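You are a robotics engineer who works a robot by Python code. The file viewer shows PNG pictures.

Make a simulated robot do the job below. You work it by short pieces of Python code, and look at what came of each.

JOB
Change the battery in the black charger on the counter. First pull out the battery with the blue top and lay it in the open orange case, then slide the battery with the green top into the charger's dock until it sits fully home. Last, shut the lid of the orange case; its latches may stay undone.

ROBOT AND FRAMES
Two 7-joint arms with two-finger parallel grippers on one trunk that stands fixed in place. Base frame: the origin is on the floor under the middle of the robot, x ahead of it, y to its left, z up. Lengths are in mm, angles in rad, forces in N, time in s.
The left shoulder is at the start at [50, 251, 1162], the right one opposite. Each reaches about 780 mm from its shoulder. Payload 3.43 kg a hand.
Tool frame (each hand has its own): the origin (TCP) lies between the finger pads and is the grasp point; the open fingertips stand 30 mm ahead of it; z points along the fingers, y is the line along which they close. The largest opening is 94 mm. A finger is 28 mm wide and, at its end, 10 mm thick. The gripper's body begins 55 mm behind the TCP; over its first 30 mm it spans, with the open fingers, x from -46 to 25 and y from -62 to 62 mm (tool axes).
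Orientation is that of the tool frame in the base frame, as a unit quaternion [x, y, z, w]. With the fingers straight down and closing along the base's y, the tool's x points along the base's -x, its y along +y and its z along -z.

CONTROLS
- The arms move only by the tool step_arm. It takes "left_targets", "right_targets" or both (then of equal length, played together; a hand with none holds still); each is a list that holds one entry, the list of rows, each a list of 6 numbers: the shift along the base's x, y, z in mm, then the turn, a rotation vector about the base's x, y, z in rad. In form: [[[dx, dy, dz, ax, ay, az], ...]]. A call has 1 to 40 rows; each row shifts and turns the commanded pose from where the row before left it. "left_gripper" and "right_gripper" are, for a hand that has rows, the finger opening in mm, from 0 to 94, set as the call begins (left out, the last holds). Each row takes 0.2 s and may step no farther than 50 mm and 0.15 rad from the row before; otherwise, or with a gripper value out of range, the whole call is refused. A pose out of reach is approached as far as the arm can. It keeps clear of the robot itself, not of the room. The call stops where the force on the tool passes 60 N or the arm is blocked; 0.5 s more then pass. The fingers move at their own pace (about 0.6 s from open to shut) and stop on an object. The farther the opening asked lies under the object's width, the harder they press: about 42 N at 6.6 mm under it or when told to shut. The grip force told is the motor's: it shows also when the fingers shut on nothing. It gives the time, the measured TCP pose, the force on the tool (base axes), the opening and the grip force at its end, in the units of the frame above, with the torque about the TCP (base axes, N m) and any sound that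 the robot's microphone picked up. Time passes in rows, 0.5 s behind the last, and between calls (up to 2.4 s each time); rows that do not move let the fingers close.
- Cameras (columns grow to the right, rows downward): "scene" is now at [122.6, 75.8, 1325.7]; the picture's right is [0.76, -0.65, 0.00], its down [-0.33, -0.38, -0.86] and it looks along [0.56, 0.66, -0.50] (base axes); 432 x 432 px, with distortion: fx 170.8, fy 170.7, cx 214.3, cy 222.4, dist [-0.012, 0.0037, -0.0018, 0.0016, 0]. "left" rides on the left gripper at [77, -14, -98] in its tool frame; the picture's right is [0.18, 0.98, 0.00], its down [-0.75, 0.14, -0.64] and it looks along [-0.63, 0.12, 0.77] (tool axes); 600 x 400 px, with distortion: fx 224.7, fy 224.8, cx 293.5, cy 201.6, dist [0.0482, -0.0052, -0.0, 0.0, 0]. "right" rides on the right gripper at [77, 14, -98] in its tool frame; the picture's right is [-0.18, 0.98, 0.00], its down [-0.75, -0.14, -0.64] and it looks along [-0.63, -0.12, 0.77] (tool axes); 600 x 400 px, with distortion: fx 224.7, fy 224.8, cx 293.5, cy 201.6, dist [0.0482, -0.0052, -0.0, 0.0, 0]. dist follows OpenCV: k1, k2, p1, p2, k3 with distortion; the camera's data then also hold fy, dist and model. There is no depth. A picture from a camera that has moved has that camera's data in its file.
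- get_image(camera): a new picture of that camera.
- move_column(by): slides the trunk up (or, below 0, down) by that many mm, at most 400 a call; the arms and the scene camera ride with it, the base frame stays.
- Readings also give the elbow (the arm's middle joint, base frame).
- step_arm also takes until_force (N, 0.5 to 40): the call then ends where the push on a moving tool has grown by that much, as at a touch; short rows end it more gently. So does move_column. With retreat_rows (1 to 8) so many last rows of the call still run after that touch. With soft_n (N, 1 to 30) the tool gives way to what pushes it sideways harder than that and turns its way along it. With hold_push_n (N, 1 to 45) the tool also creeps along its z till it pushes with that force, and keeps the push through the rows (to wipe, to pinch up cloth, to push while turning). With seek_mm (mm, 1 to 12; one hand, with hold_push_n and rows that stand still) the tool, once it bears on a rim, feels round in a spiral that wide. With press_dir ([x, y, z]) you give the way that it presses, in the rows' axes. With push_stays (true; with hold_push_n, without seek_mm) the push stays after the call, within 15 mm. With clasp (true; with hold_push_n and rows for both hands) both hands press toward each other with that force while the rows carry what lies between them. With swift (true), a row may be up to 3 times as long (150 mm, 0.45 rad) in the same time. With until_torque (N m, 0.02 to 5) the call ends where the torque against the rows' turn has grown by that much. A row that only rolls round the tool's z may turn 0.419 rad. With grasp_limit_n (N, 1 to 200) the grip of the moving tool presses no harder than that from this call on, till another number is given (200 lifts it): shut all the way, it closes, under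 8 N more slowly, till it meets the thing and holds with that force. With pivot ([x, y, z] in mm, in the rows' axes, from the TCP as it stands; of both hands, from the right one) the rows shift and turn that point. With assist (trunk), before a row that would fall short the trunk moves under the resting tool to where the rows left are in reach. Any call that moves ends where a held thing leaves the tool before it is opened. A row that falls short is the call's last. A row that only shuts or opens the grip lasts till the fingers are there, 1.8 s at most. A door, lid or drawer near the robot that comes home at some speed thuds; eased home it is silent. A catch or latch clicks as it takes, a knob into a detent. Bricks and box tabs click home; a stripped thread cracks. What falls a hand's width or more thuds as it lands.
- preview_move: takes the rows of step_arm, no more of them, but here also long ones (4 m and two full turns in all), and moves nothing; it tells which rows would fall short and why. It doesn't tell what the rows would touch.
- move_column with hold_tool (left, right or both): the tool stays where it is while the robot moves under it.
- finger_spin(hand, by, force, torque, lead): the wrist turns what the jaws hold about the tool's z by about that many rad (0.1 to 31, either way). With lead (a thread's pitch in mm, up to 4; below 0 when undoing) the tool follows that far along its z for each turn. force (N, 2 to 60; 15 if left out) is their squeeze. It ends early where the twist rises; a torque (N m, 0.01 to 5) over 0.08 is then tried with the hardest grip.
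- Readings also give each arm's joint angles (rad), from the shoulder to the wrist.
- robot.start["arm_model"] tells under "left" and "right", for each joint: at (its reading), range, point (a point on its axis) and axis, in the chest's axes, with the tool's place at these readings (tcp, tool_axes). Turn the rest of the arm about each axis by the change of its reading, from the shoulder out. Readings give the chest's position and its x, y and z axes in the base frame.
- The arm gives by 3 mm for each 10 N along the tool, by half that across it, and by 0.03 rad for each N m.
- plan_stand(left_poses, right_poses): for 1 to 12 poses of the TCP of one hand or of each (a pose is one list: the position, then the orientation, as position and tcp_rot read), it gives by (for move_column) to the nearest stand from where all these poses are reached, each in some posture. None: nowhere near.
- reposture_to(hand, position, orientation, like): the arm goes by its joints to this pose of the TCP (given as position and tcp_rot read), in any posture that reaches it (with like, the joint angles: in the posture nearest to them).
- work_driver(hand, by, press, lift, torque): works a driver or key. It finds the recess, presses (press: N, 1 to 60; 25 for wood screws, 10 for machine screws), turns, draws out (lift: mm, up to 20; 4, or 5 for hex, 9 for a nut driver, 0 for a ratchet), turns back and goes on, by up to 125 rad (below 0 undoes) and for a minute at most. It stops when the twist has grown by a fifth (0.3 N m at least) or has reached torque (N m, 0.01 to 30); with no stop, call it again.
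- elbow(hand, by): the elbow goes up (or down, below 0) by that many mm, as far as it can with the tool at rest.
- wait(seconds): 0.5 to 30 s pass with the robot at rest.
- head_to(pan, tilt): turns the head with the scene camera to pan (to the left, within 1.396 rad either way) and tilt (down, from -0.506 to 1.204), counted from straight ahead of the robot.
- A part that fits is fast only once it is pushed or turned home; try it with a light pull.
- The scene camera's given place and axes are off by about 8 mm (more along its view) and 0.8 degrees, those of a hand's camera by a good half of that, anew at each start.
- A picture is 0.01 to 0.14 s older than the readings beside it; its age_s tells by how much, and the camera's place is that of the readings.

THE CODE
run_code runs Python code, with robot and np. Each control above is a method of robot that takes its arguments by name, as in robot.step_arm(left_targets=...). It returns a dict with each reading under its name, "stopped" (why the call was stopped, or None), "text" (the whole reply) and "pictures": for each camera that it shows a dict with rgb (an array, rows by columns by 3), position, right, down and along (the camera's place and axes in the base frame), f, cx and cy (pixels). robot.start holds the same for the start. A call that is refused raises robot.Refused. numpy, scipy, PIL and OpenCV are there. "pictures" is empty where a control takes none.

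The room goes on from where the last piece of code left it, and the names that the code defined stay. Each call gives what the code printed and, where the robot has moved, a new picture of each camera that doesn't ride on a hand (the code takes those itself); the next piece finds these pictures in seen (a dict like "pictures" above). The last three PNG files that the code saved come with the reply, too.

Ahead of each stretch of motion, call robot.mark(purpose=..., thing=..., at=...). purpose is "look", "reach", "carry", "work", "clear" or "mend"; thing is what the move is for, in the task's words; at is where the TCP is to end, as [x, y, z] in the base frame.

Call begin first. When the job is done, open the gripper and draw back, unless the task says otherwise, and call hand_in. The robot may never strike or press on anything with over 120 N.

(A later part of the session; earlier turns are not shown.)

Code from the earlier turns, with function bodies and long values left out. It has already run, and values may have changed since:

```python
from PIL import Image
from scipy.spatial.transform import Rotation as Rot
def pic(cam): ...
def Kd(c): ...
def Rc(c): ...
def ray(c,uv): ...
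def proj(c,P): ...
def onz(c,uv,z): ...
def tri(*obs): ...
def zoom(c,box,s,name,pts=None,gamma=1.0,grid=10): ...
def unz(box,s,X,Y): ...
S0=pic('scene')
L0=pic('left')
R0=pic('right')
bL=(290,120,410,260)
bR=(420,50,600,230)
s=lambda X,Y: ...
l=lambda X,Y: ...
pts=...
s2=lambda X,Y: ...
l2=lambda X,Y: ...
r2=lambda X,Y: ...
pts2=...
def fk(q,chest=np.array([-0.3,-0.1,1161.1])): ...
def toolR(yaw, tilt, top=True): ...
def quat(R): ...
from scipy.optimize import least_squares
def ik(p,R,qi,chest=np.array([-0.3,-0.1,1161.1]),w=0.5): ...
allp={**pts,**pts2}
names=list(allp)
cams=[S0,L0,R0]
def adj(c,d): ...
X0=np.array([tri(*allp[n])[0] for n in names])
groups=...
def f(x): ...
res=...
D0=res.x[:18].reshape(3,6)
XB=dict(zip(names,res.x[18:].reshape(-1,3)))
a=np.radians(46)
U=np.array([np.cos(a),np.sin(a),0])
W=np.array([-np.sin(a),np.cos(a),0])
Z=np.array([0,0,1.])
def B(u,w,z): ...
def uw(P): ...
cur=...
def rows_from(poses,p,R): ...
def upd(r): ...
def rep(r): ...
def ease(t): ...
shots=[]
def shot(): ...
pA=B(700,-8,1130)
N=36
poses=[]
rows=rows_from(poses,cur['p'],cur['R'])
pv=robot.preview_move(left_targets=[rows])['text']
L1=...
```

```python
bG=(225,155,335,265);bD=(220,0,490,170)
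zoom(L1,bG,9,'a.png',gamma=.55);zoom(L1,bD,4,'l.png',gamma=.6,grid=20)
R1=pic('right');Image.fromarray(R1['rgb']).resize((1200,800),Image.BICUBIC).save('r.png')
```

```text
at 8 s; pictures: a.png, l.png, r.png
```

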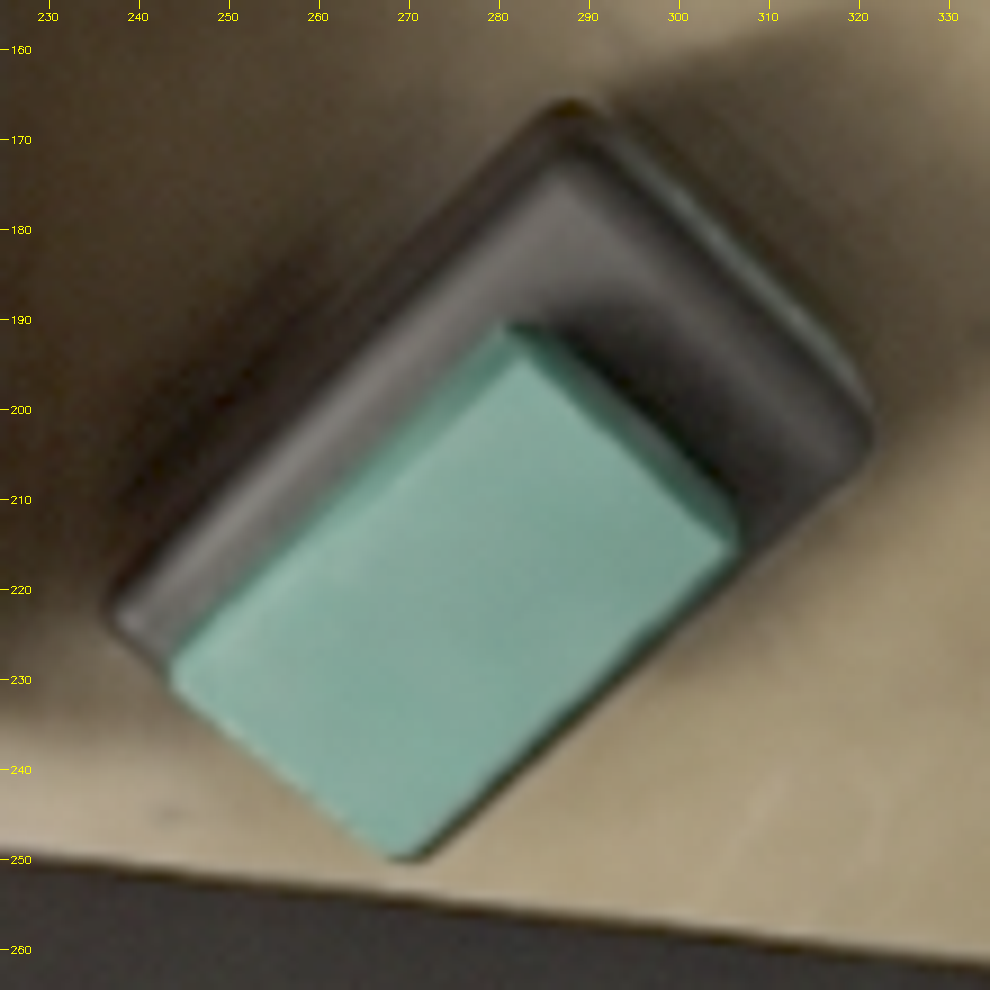

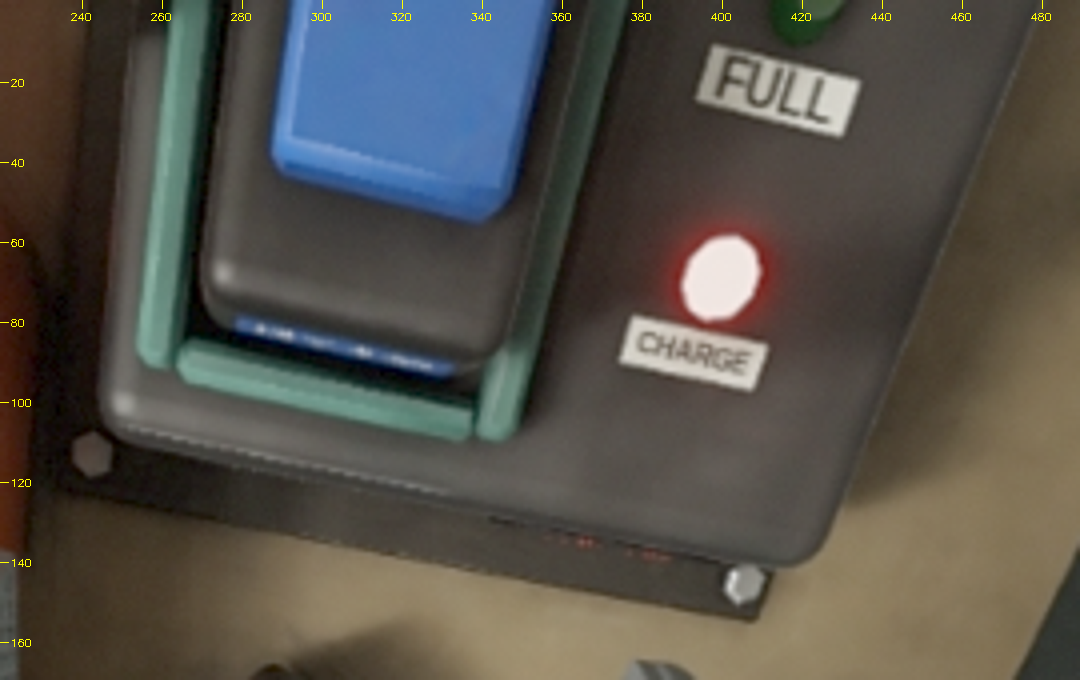

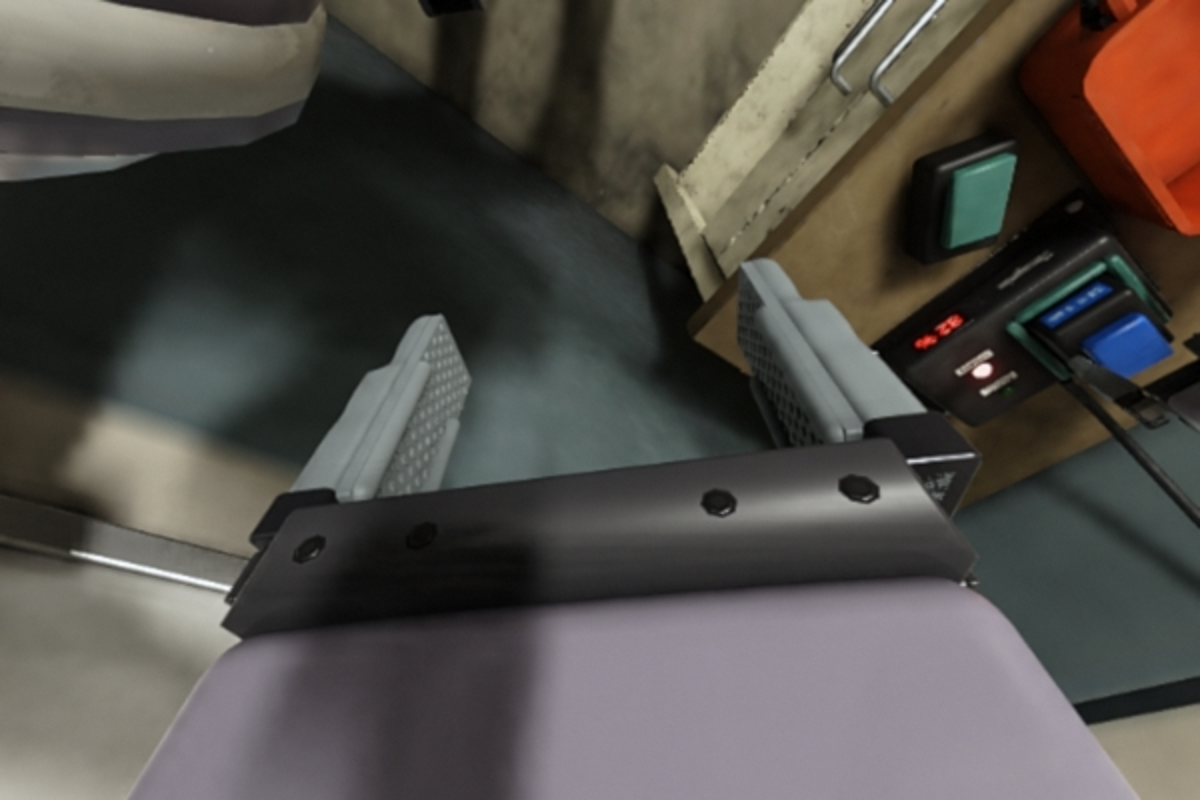

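```python
def slerp(R0_,R1_,t): return Rot.from_rotvec(Rot.from_matrix(R1_@R0_.T).as_rotvec()*t).as_matrix()@R0_
cmd={'p':pA.copy(),'R':poses[-1][1].copy()}
def line(p,R=None,n=None,step=22,astep=.09,p0=None,R0_=None,e=True):
    p0=cmd['p'] if p0 is None else p0;R0_=cmd['R'] if R0_ is None else R0_
    R=R0_ if R is None else R
    if n is None: n=max(1,int(np.ceil(max(np.linalg.norm(p-p0)/step,Rot.from_matrix(R@R0_.T).magnitude()/astep))))
    ts=[ease(i/n) if e else i/n for i in range(1,n+1)]
    return [(p0+(p-p0)*t,slerp(R0_,R,t)) for t in ts]
def go(poses,check=True,**kw):
    rows=rows_from(poses,cmd['p'],cmd['R'])
    if check:
        pv=robot.preview_move(left_targets=[rows])['text']
        if 'every row' not in pv: print('NOT MOVED',pv);return None
    r=robot.step_arm(left_targets=[rows],**kw);rep(r)
    if r['stopped'] or 'soft_n' in kw or 'hold_push_n' in kw: cmd['p'],cmd['R']=cur['p'].copy(),cur['R'].copy()
    else: cmd['p'],cmd['R']=poses[-1][0].copy(),poses[-1][1].copy()
    return r
for tl in (27,30,32):
    ps=line(B(832,-11,1068),toolR(46,tl));ps+=line(B(838,-11,1003),p0=ps[-1][0],R0_=ps[-1][1])
    print(tl,robot.preview_move(left_targets=[rows_from(ps,cmd['p'],cmd['R'])])['text'])
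robot.mark(purpose='reach',thing='battery with the blue top',at=B(832,-11,1068).tolist())
r=go(line(B(832,-11,1068),toolR(46,31)))
L2=shot();Image.fromarray(L2['rgb']).resize((1200,800),Image.BICUBIC).save('l.png')
```

```text
27 every row is in reach
30 every row is in reach
32 every row is in reach
t 9.5 stopped None | uwz [ 832.976  -11.074 1067.1  ] xyz [ 586.6  591.5 1067.1] tilt 30.9 yaw 46.1 roll 0.0
  F(uwz) [ 0.412 -0.714 -0.7  ] T(uwz) [ 0.007 -0.021  0.01 ] gap 94.0 grip 0.0 q [-0.955  2.4    0.38   0.894 -1.112  0.93   0.742] elbow [243.7, 445.8, 1276.5] chest [  -0.2   -0.1 1161.2]
  > left joints allow a turn about the tool's z of: [3.665, -2.269]
at 9 s; pictures: scene, l.png
```

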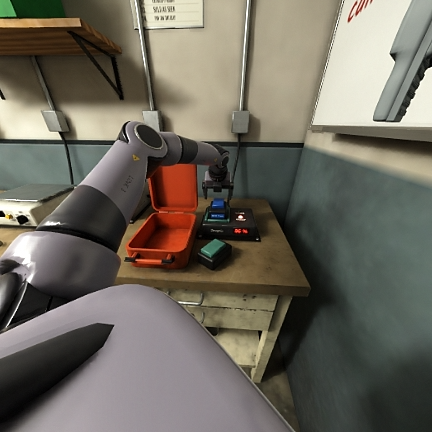

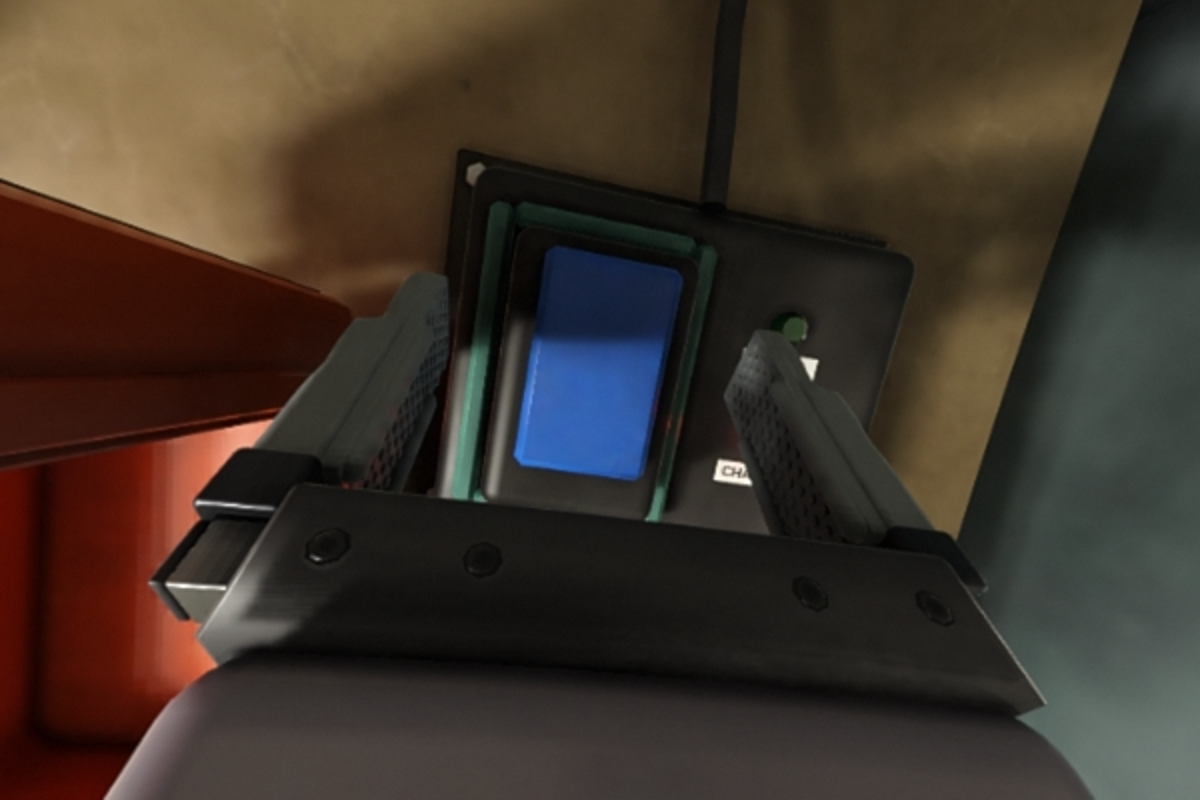

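```python
b2=(210,65,390,270)
zoom(L2,b2,5,'l.png',gamma=.5)
b1=(235,0,385,125)
zoom(L1,b1,7,'a.png',gamma=.5)
b3=(330,110,470,260)
zoom(L2,b3,6,'r.png',gamma=.6)
```

```text
at 9 s; pictures: l.png, a.png, r.png
```

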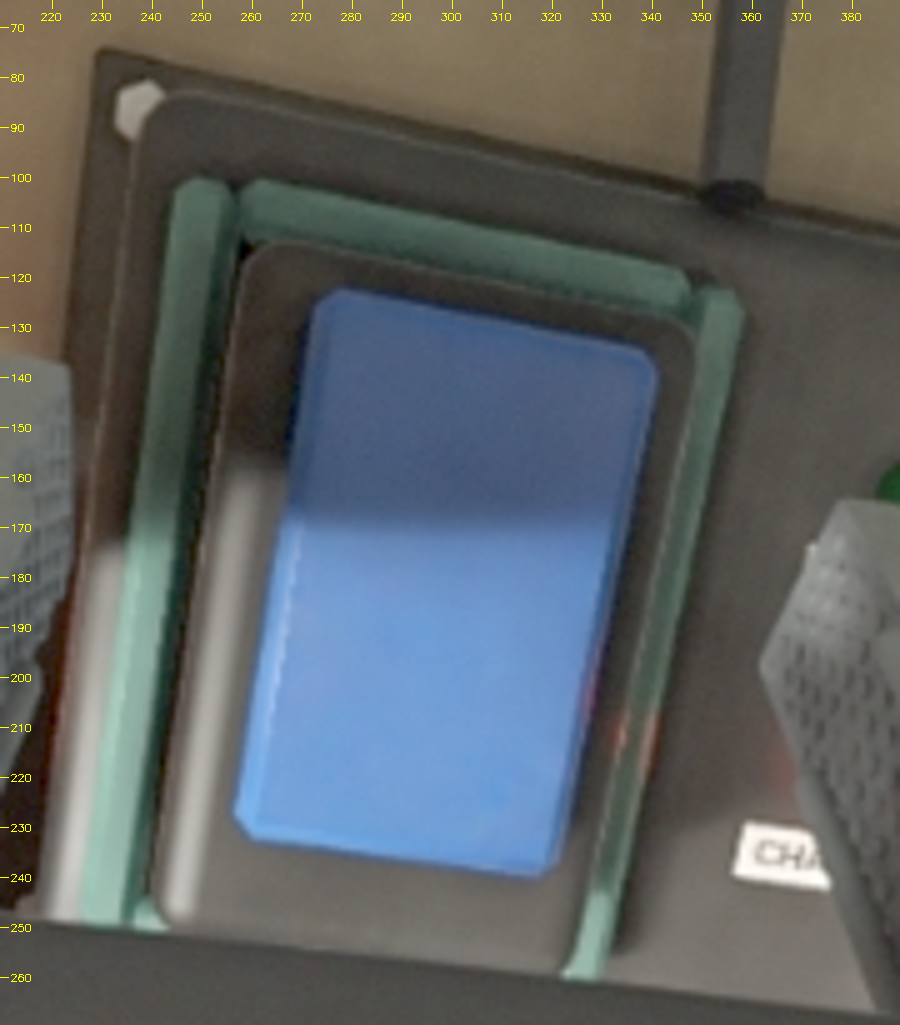

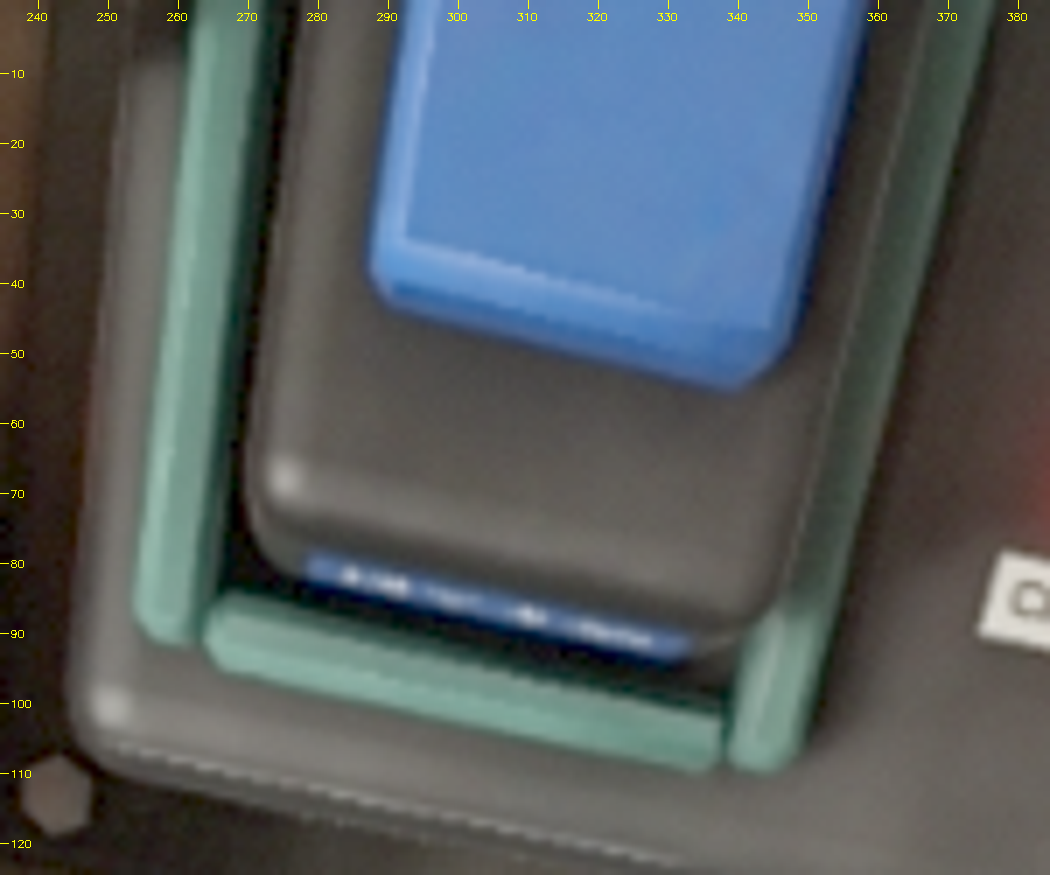

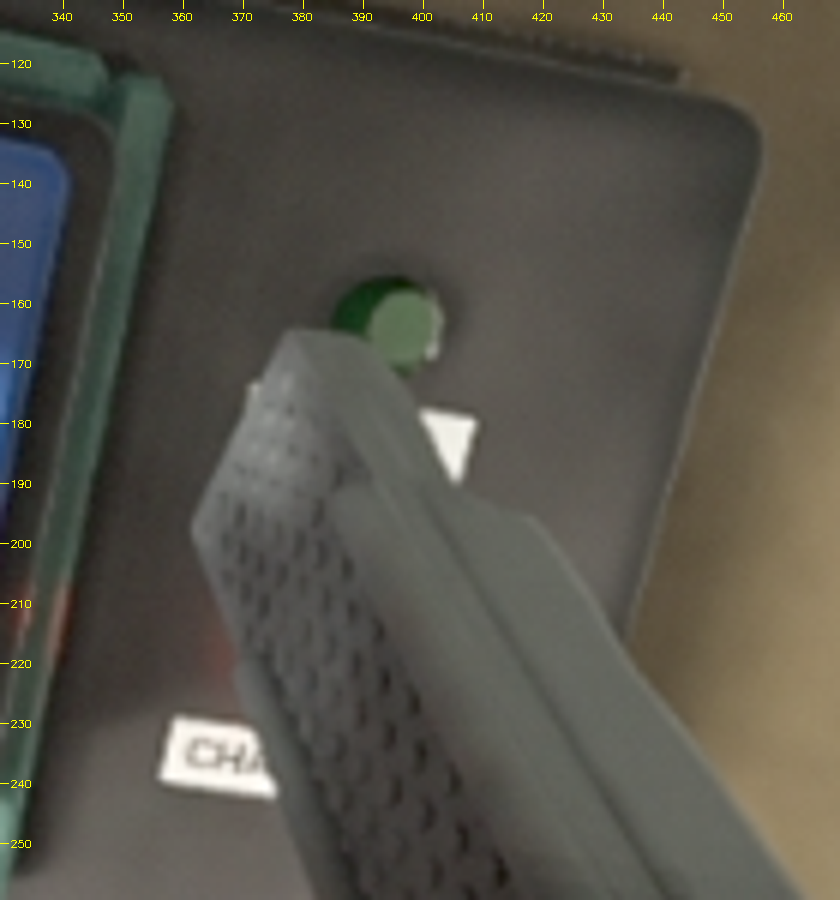

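```python
L0['tp']=np.array(robot.start['left_position']);L0['tR']=Rot.from_quat(robot.start['left_tcp_rot']).as_matrix()
def adjL(c,d):
    return adj(c,np.r_[c['tR']@d[:3],c['tR']@d[3:]])
A1=lambda X,Y:(L1,unz(bD,4,X,Y)); A1b=lambda X,Y:(L1,unz(b1,7,X,Y)); AG=lambda X,Y:(L1,unz(bG,9,X,Y))
A2=lambda X,Y:(L2,unz(b2,5,X,Y)); A3=lambda X,Y:(L2,unz(b3,6,X,Y))
full=lambda c,X,Y:(c,(X/2-.5,Y/2-.5))
obs={k:list(v) for k,v in allp.items()}
obs['redlamp']+= [A1(722,277)]
obs['screwR']+=[A1(743,583)]; obs['screwL']+=[A1(92,454)]
obs['plateFR']+=[A1(757,620)]; obs['plateFL']+=[A1(58,490)]
obs['dockFR']+=[A1b(767,745)]; obs['dockFL']+=[A1b(165,615)]
obs['chTL']=[A1(633,315),A3(173,717)]; obs['chBL']=[A1(619,360),A3(160,779)]
obs['fullTR']=[A1(861,79),A3(476,419)]
obs['btFL']=[A1b(403,238),A2(262,817)]; obs['btFR']=[A1b(778,330),A2(548,855)]
obs['greenlamp']=[l(531,985),r(503,873),A3(395,326)]
obs['g_nearL']+=[AG(175,680)];obs['g_nearR']+=[AG(405,860)];obs['g_farR']+=[AG(733,548)];obs['g_farL']+=[AG(520,358)]
obs['hingeR']=[full(L1,293,30),l2(588,517),s2(373,390)]
groups2=groups+[['chTL','chBL','fullTR'],['btFL','btFR']]
def BA(obs,groups,extra=None):
    names=list(obs);X0=np.array([tri(*obs[n])[0] for n in names])
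    def cam(c,D):
        return adj(c,D[0]) if c is S0 else adj(c,D[2]) if c is R0 else adjL(c,D[1])
    def f(x):
        D=x[:18].reshape(3,6);X=x[18:].reshape(-1,3);cs={};o=[]
        for n,P in zip(names,X):
            for c,uv in obs[n]:
                if id(c) not in cs: cs[id(c)]=cam(c,D)
                o+=list((proj(cs[id(c)],P)[0]-uv)/0.7)
        for d,sp,sa in zip(D,(6,3,3),(.6,.35,.35)): o+=list(d[:3]/sp)+list(d[3:]/np.radians(sa))
        for g in groups:
            z=X[[names.index(n) for n in g],2];o+=list((z-z.mean())/1.0)
        if extra: o+=list(extra(D))
        return np.array(o)
    res=least_squares(f,np.r_[np.zeros(18),X0.ravel()],loss='soft_l1',x_scale=np.r_[np.tile([1,1,1,.002,.002,.002],3),np.ones(X0.size)],max_nfev=40)
    D=res.x[:18].reshape(3,6);XB=dict(zip(names,res.x[18:].reshape(-1,3)))
    for n in names: print(n,uw(XB[n]),[round(float(np.linalg.norm(proj(cam(c,D),XB[n])[0]-uv)),1) for c,uv in obs[n]])
    print(np.c_[D[:,:3],np.degrees(D[:,3:])])
    return D,XB
D,XB=BA(obs,groups2)
# finger tips in the picture
tips=np.array([[14,47,30],[-14,47,30],[14,-47,30],[-14,-47,30]],float)
print(proj(L2,L2['tp']+tips@L2['tR'].T));print(proj(adjL(L2,D[1]),L2['tp']+tips@L2['tR'].T))
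```

```text
Traceback (most recent call last):
  File "code11", line 16, in <module>
    obs['greenlamp']=[l(531,985),r(503,873),A3(395,326)]
                                 ~^^^^^^^^^
TypeError: 'dict' object is not callable
at 9 s; pictures: none, as the robot has not moved
```

```python
obs['greenlamp']=[(L0,unz(bL,8,531,985)),(R0,unz(bR,6,503,873)),A3(395,326)]
obs['g_nearL']+=[AG(175,680)];obs['g_nearR']+=[AG(405,860)];obs['g_farR']+=[AG(733,548)];obs['g_farL']+=[AG(520,358)]
obs['hingeR']=[full(L1,293,30),l2(588,517),s2(373,390)]
groups2=groups+[['chTL','chBL','fullTR'],['btFL','btFR']]
def BA(obs,groups,extra=None):
    names=list(obs);X0=np.array([tri(*obs[n])[0] for n in names])
    def cam(c,D):
        return adj(c,D[0]) if c is S0 else adj(c,D[2]) if c is R0 else adjL(c,D[1])
    def f(x):
        D=x[:18].reshape(3,6);X=x[18:].reshape(-1,3);cs={};o=[]
        for n,P in zip(names,X):
            for c,uv in obs[n]:
                if id(c) not in cs: cs[id(c)]=cam(c,D)
                o+=list((proj(cs[id(c)],P)[0]-uv)/0.7)
        for d,sp,sa in zip(D,(6,3,3),(.6,.35,.35)): o+=list(d[:3]/sp)+list(d[3:]/np.radians(sa))
        for g in groups:
            z=X[[names.index(n) for n in g],2];o+=list((z-z.mean())/1.0)
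        if extra: o+=list(extra(D))
        return np.array(o)
    res=least_squares(f,np.r_[np.zeros(18),X0.ravel()],loss='soft_l1',x_scale=np.r_[np.tile([1,1,1,.002,.002,.002],3),np.ones(X0.size)],max_nfev=40)
    D=res.x[:18].reshape(3,6);XB=dict(zip(names,res.x[18:].reshape(-1,3)))
    for n in names: print(n,uw(XB[n]),[round(float(np.linalg.norm(proj(cam(c,D),XB[n])[0]-uv)),1) for c,uv in obs[n]])
    print(np.c_[D[:,:3],np.degrees(D[:,3:])])
    return D,XB
D,XB=BA(obs,groups2)
tips=np.array([[14,47,30],[-14,47,30],[14,-47,30],[-14,-47,30]],float)
print(proj(L2,L2['tp']+tips@L2['tR'].T));print(proj(adjL(L2,D[1]),L2['tp']+tips@L2['tR'].T))
zoom(L2,(60,120,520,340),3,'l.png',gamma=.5,grid=20,pts=proj(adjL(L2,D[1]),L2['tp']+tips@L2['tR'].T))
```

```text
g_nearL [584.058  33.936 959.481] [0.3, 1.6, 0.2, 0.4]
g_nearR [554.717  -4.61  958.537] [1.5, 0.7, 2.0, 1.5]
g_farR [619.537 -48.445 960.085] [0.1, 1.1, 0.2, 0.2]
g_farL [645.911 -11.042 960.903] [0.6, 0.9, 0.6, 0.6]
redlamp [ 808.707 -115.096  965.86 ] [0.4, 0.5, 0.2, 0.2]
screwR [ 731.289 -184.46   906.043] [0.5, 0.5, 0.1]
screwL [734.808  57.025 906.364] [0.2, 0.5, 0.4]
dockFR [762.39  -61.923 972.986] [0.3, 0.5, 0.4, 0.1]
dockFL [763.296  34.034 972.484] [0.2, 0.4, 0.1]
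blueFL [ 794.761    8.402 1023.267] [0.1, 0.0]
blueFR [ 795.276  -37.22  1023.297] [0.4, 0.1]
blueBR [ 876.275  -38.125 1023.225] [0.3, 0.1]
blueBL [ 877.66     6.183 1023.211] [0.3, 0.1]
chgBR [ 918.034 -176.275  954.437] [0.7, 0.2, 0.1]
bodyFL [ 778.189   18.103 1004.752] [0.2, 0.1]
bodyFR [ 777.182  -44.341 1004.767] [0.1, 0.0]
plateFR [ 719.117 -195.35   904.104] [0.6, 1.0, 6.1, 0.2]
plateFL [720.864  68.751 904.072] [0.6, 0.2, 0.3]
cornerTop [ 496.655 -304.568  903.794] [0.7, 2.6, 0.5]
caseFR [551.372  90.483 976.138] [2.9, 0.9, 0.3]
caseFL [560.722 277.177 975.922] [1.9, 0.3]
caseBL [794.826 272.16  976.205] [0.7, 0.2]
caseBR [788.475  81.621 976.193] [1.1, 0.2]
floorBL [782.814 259.15  913.227] [0.4, 0.2]
hingeL [809.094 247.804 978.264] [0.1, 0.0]
hingeL2 [806.215 206.206 979.575] [0.2, 0.1]
lidTL_in [ 849.973  263.053 1223.681] [0.4, 0.1]
latchL [504.279 250.284 976.291] [0.4, 0.1]
latchR [503.275 108.721 976.212] [2.3, 0.5]
handleL [509.221 221.911 970.148] [0.6, 0.3]
handleR [505.944 139.799 970.329] [0.5, 0.3]
drawerH [518.866  23.186 818.606] [0.7, 1.7, 0.8]
chTL [796.557 -94.342 963.359] [0.2, 0.2]
chBL [785.183 -94.131 963.471] [0.1, 0.1]
fullTR [ 856.273 -135.708  963.381] [0.0, 0.0]
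btFL [ 801.574    6.509 1023.273] [0.2, 0.2]
btFR [ 801.355  -38.256 1022.987] [0.5, 0.5]
greenlamp [ 869.136 -115.819  966.901] [0.8, 0.1, 0.1]
hingeR [796.547 128.936 996.986] [0.3, 8.7, 2.8]
[[ 0.291  0.99   0.583 -0.444 -0.007 -0.661]
 [-0.841 -2.232  3.171  0.228 -0.15  -0.16 ]
 [-0.16  -1.913  1.447 -0.147 -0.086  0.126]]
[[369.687 161.327]
 [354.075 195.032]
 [219.863 135.571]
 [221.046 174.856]]
[[375.53  163.225]
 [358.84  197.247]
 [223.106 136.445]
 [223.815 176.233]]
at 9 s; pictures: l.png
```

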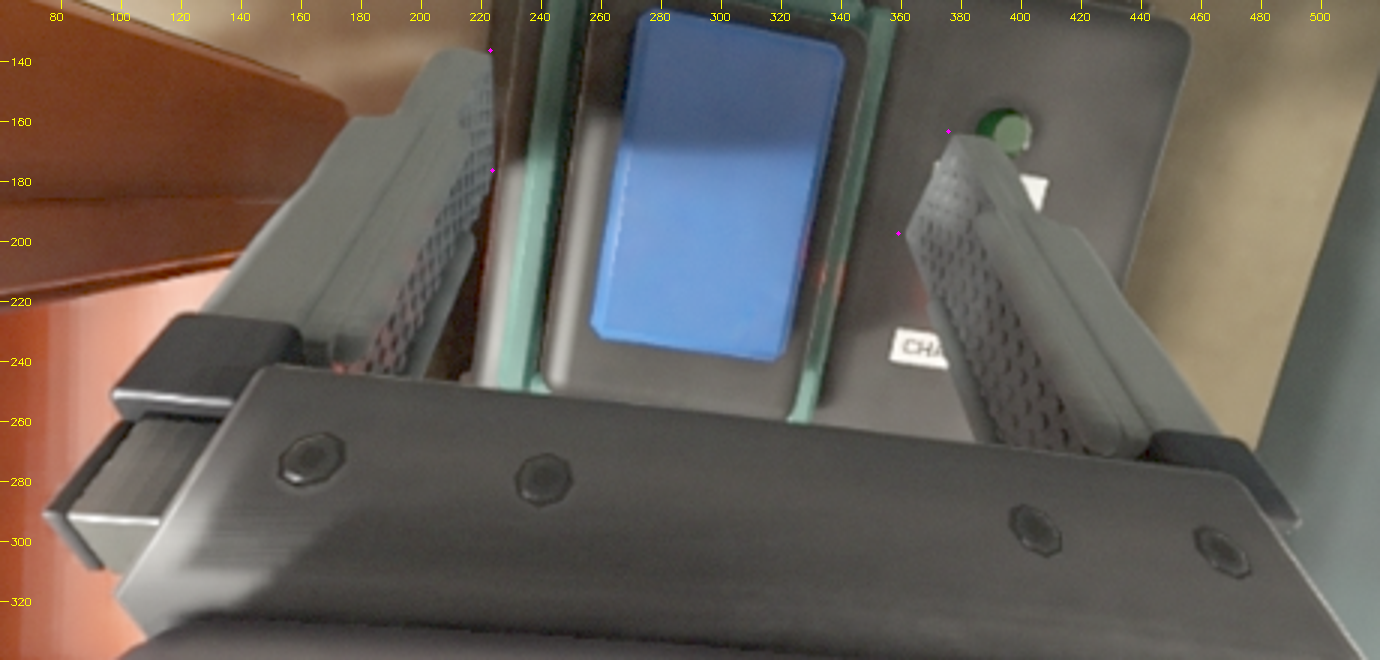

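```python
obs.pop('hingeR');obs['plateFR']=[o for o in obs['plateFR'] if o[0] is not R0]
for k in('blueFL','blueFR'):obs.pop(k)
groups2=[[n for n in g if n in obs] for g in groups2]
tipuv=np.array([[377.3,163.5],[361,197.5],[223.3,136.5],[223.7,176.5]])
extra=lambda D:((proj(adjL(L2,D[1]),L2['tp']+tips@L2['tR'].T)-tipuv)/1.5).ravel()
D,XB=BA(obs,groups2,extra)
def C(c): return adj(c,D[0]) if c is S0 else adj(c,D[2]) if c is R0 else adjL(c,D[1])
def oz(o,z): return uw(onz(C(o[0]),o[1],z))
print('body outline L2 (z=1001)')
for xy in[(238,280),(195,600),(157,880),(697,350),(640,620),(585,900),(290,242),(650,313)]: print(xy,oz(A2(*xy),1001))
print('body outline L1')
for xy in[(283,100),(248,480),(905,100),(785,580),(330,540),(680,610)]: print(xy,oz(A1b(*xy),1001))
print('rails L2 (z=971)')
for xy in[(172,205),(80,900),(745,310),(603,965),(262,180),(680,268),(200,178),(720,286)]: print(xy,oz(A2(*xy),971))
print('rails L1')
for xy in[(190,20),(135,600),(165,645),(800,745),(765,772),(985,20),(230,668),(700,770)]: print(xy,oz(A1b(*xy),971))
print('blue top')
for xy in[(335,290),(640,345),(657,375),(562,858),(545,878),(255,838),(235,812),(312,315)]: print(xy,oz(A2(*xy),1020))
```

```text
g_nearL [583.494  34.419 956.319] [0.3, 1.2, 0.2, 0.2]
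g_nearR [554.28   -4.479 955.513] [1.5, 0.6, 2.1, 1.3]
g_farR [619.101 -48.276 956.865] [0.1, 1.3, 0.2, 0.2]
g_farL [645.58  -10.7   957.635] [0.7, 0.9, 0.5, 0.6]
redlamp [ 809.77  -115.653  961.802] [0.4, 0.4, 0.1, 0.0]
screwR [ 731.771 -185.493  901.642] [0.6, 0.4, 0.1]
screwL [735.247  57.931 901.935] [0.2, 0.6, 0.6]
dockFR [762.92  -62.004 968.982] [0.3, 0.4, 0.4, 0.2]
dockFL [763.824  34.823 968.397] [0.1, 0.4, 0.1]
blueBR [ 883.767  -37.35  1015.19 ] [0.1, 0.0]
blueBL [ 885.175    7.532 1015.175] [0.1, 0.0]
chgBR [ 917.696 -176.343  950.763] [0.7, 0.2, 0.1]
bodyFL [ 779.192   18.673 1000.52 ] [0.2, 0.1]
bodyFR [ 778.144  -44.033 1000.537] [0.2, 0.1]
plateFR [ 719.388 -197.809  898.654] [0.4, 0.7, 0.2]
plateFL [721.291  69.91  899.012] [0.4, 0.4, 0.2]
cornerTop [ 497.074 -306.023  898.576] [0.6, 2.5, 0.6]
caseFR [550.461  90.802 973.609] [3.0, 0.6, 0.3]
caseFL [560.475 277.614 973.359] [2.0, 0.3]
caseBL [794.37  272.276 973.62 ] [0.4, 0.1]
caseBR [787.229  81.804 973.632] [0.9, 0.2]
floorBL [785.638 260.783 906.995] [0.5, 0.2]
hingeL [812.269 249.264 972.456] [0.1, 0.1]
hingeL2 [809.019 207.248 974.025] [0.2, 0.1]
lidTL_in [ 855.673  264.805 1219.088] [0.6, 0.2]
latchL [504.315 251.051 972.929] [0.4, 0.2]
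latchR [503.245 108.805 972.857] [2.2, 0.5]
handleL [509.072 222.443 967.052] [0.7, 0.3]
handleR [505.726 140.056 967.24 ] [0.4, 0.2]
drawerH [517.433  23.48  816.049] [0.6, 1.6, 0.8]
chTL [796.951 -93.811 962.005] [0.2, 0.2]
chBL [785.574 -93.595 962.106] [0.0, 0.0]
fullTR [ 856.742 -135.218  962.082] [0.1, 0.1]
btFL [ 801.758    7.021 1022.01 ] [0.3, 0.3]
btFR [ 801.556  -37.753 1021.705] [0.5, 0.5]
greenlamp [ 869.682 -116.364  963.474] [0.7, 0.4, 0.0]
[[-0.028  1.685 -0.134 -0.649  0.122 -0.697]
 [-1.786 -2.599  4.039  0.28   0.028 -0.166]
 [-0.266 -2.286  0.33  -0.218  0.027  0.132]]
body outline L2 (z=1001)
(238, 280) [ 880.37    22.636 1001.   ]
(195, 600) [ 830.138   22.777 1001.   ]
(157, 880) [ 782.32    22.729 1001.   ]
(697, 350) [ 882.899  -51.458 1001.   ]
(640, 620) [ 838.339  -50.926 1001.   ]
(585, 900) [ 788.413  -50.839 1001.   ]
(290, 242) [ 887.349   15.549 1001.   ]
(650, 313) [ 887.165  -42.636 1001.   ]
body outline L1
(283, 100) [ 818.33    23.844 1001.   ]
(248, 480) [ 778.48    22.803 1001.   ]
(905, 100) [ 832.937  -51.922 1001.   ]
(785, 580) [ 780.271  -51.047 1001.   ]
(330, 540) [ 773.74    11.116 1001.   ]
(680, 610) [ 774.229  -37.595 1001.   ]
rails L2 (z=971)
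(172, 205) [895.615  38.328 971.   ]
(80, 900) [765.513  39.45  971.   ]
(745, 310) [896.851 -68.299 971.   ]
(603, 965) [765.254 -66.357 971.   ]
(262, 180) [902.735  23.407 971.   ]
(680, 268) [901.981 -54.471 971.   ]
(200, 178) [900.964  34.095 971.   ]
(720, 286) [900.199 -62.645 971.   ]
rails L1
(190, 20) [834.085  39.188 971.   ]
(135, 600) [764.825  39.273 971.   ]
(165, 645) [759.649  34.147 971.   ]
(800, 745) [763.568 -66.962 971.   ]
(765, 772) [758.783 -62.407 971.   ]
(985, 20) [854.928 -67.752 971.   ]
(230, 668) [758.362  23.991 971.   ]
(700, 770) [757.275 -51.923 971.   ]
blue top
(335, 290) [ 878.389    7.495 1020.   ]
(640, 345) [ 878.75   -37.099 1020.   ]
(657, 375) [ 875.073  -40.434 1020.   ]
(562, 858) [ 800.952  -40.12  1020.   ]
(545, 878) [ 797.388  -38.038 1020.   ]
(255, 838) [ 797.694    7.427 1020.   ]
(235, 812) [ 801.316   10.962 1020.   ]
(312, 315) [ 874.502   10.174 1020.   ]
at 9 s; pictures: none, as the robot has not moved
```

```python
gB=B(821.5,-14.2,1008.5)
robot.mark(purpose='reach',thing='battery with the blue top',at=gB.tolist())
r=go(line(gB,toolR(46,30),n=6))
L3=shot();Image.fromarray(L3['rgb']).resize((1200,800),Image.BICUBIC).save('a.png')
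if r and not r['stopped'] and np.linalg.norm(r['left_force'])<4:
    r=go([(cmd['p'],cmd['R'])],check=False,left_gripper=0)
L4=shot();Image.fromarray(L4['rgb']).resize((1200,800),Image.BICUBIC).save('l.png')
```

```text
t 11.0 stopped None | uwz [ 821.89   -14.134 1009.1  ] xyz [ 581.1  581.4 1009.1] tilt 30.1 yaw 46.1 roll -0.0
  F(uwz) [0.01  0.566 2.9  ] T(uwz) [ 0.021 -0.022 -0.11 ] gap 94.0 grip 0.1 q [-1.009  2.389  0.332  1.002 -1.145  0.803  0.853] elbow [247.0, 449.8, 1263.1] chest [  -0.5   -0.3 1161.2]
  > left joints allow a turn about the tool's z of: [3.84, -2.269]
t 12.2 stopped None | uwz [ 821.468  -13.985 1009.1  ] xyz [ 580.7  581.2 1009.1] tilt 30.3 yaw 46.2 roll -0.1
  F(uwz) [ 0.841 -0.439  2.6  ] T(uwz) [-0.051 -0.091  0.11 ] gap 78.8 grip 42.1 q [-1.005  2.391  0.328  1.005 -1.148  0.801  0.859] elbow [247.1, 449.1, 1265.4] chest [  -0.5   -0.2 1161.2]
  > left joints allow a turn about the tool's z of: [3.84, -2.269]
at 12 s; pictures: scene, a.png, l.png
```

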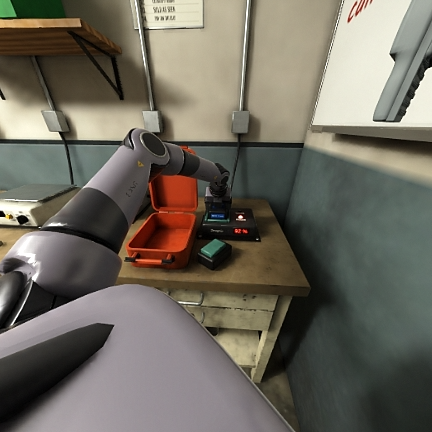

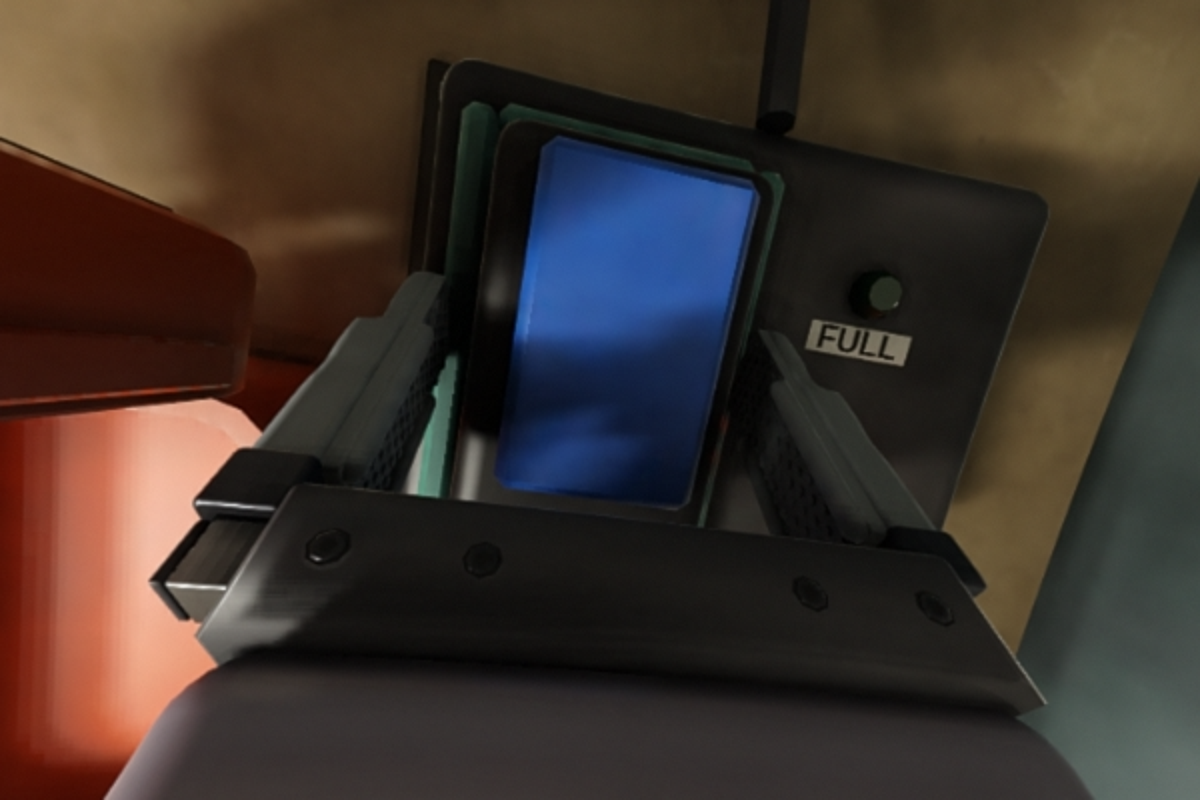

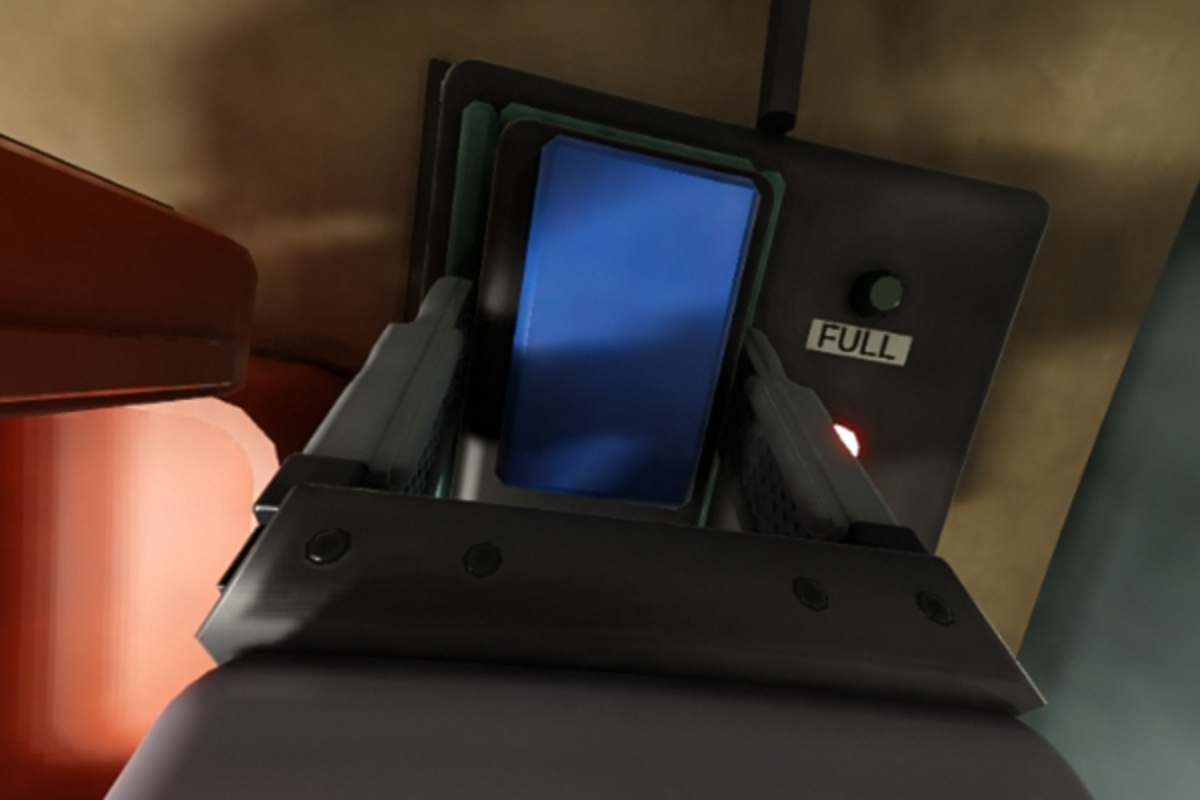

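```python
b4=(170,20,430,280)
zoom(L3,b4,4,'a.png',gamma=.45,grid=20);zoom(L4,b4,4,'l.png',gamma=.45,grid=20)
R2=pic('right');zoom(R2,(480,110,600,230),8,'r.png',gamma=.55)
```

```text
at 12 s; pictures: a.png, l.png, r.png
```

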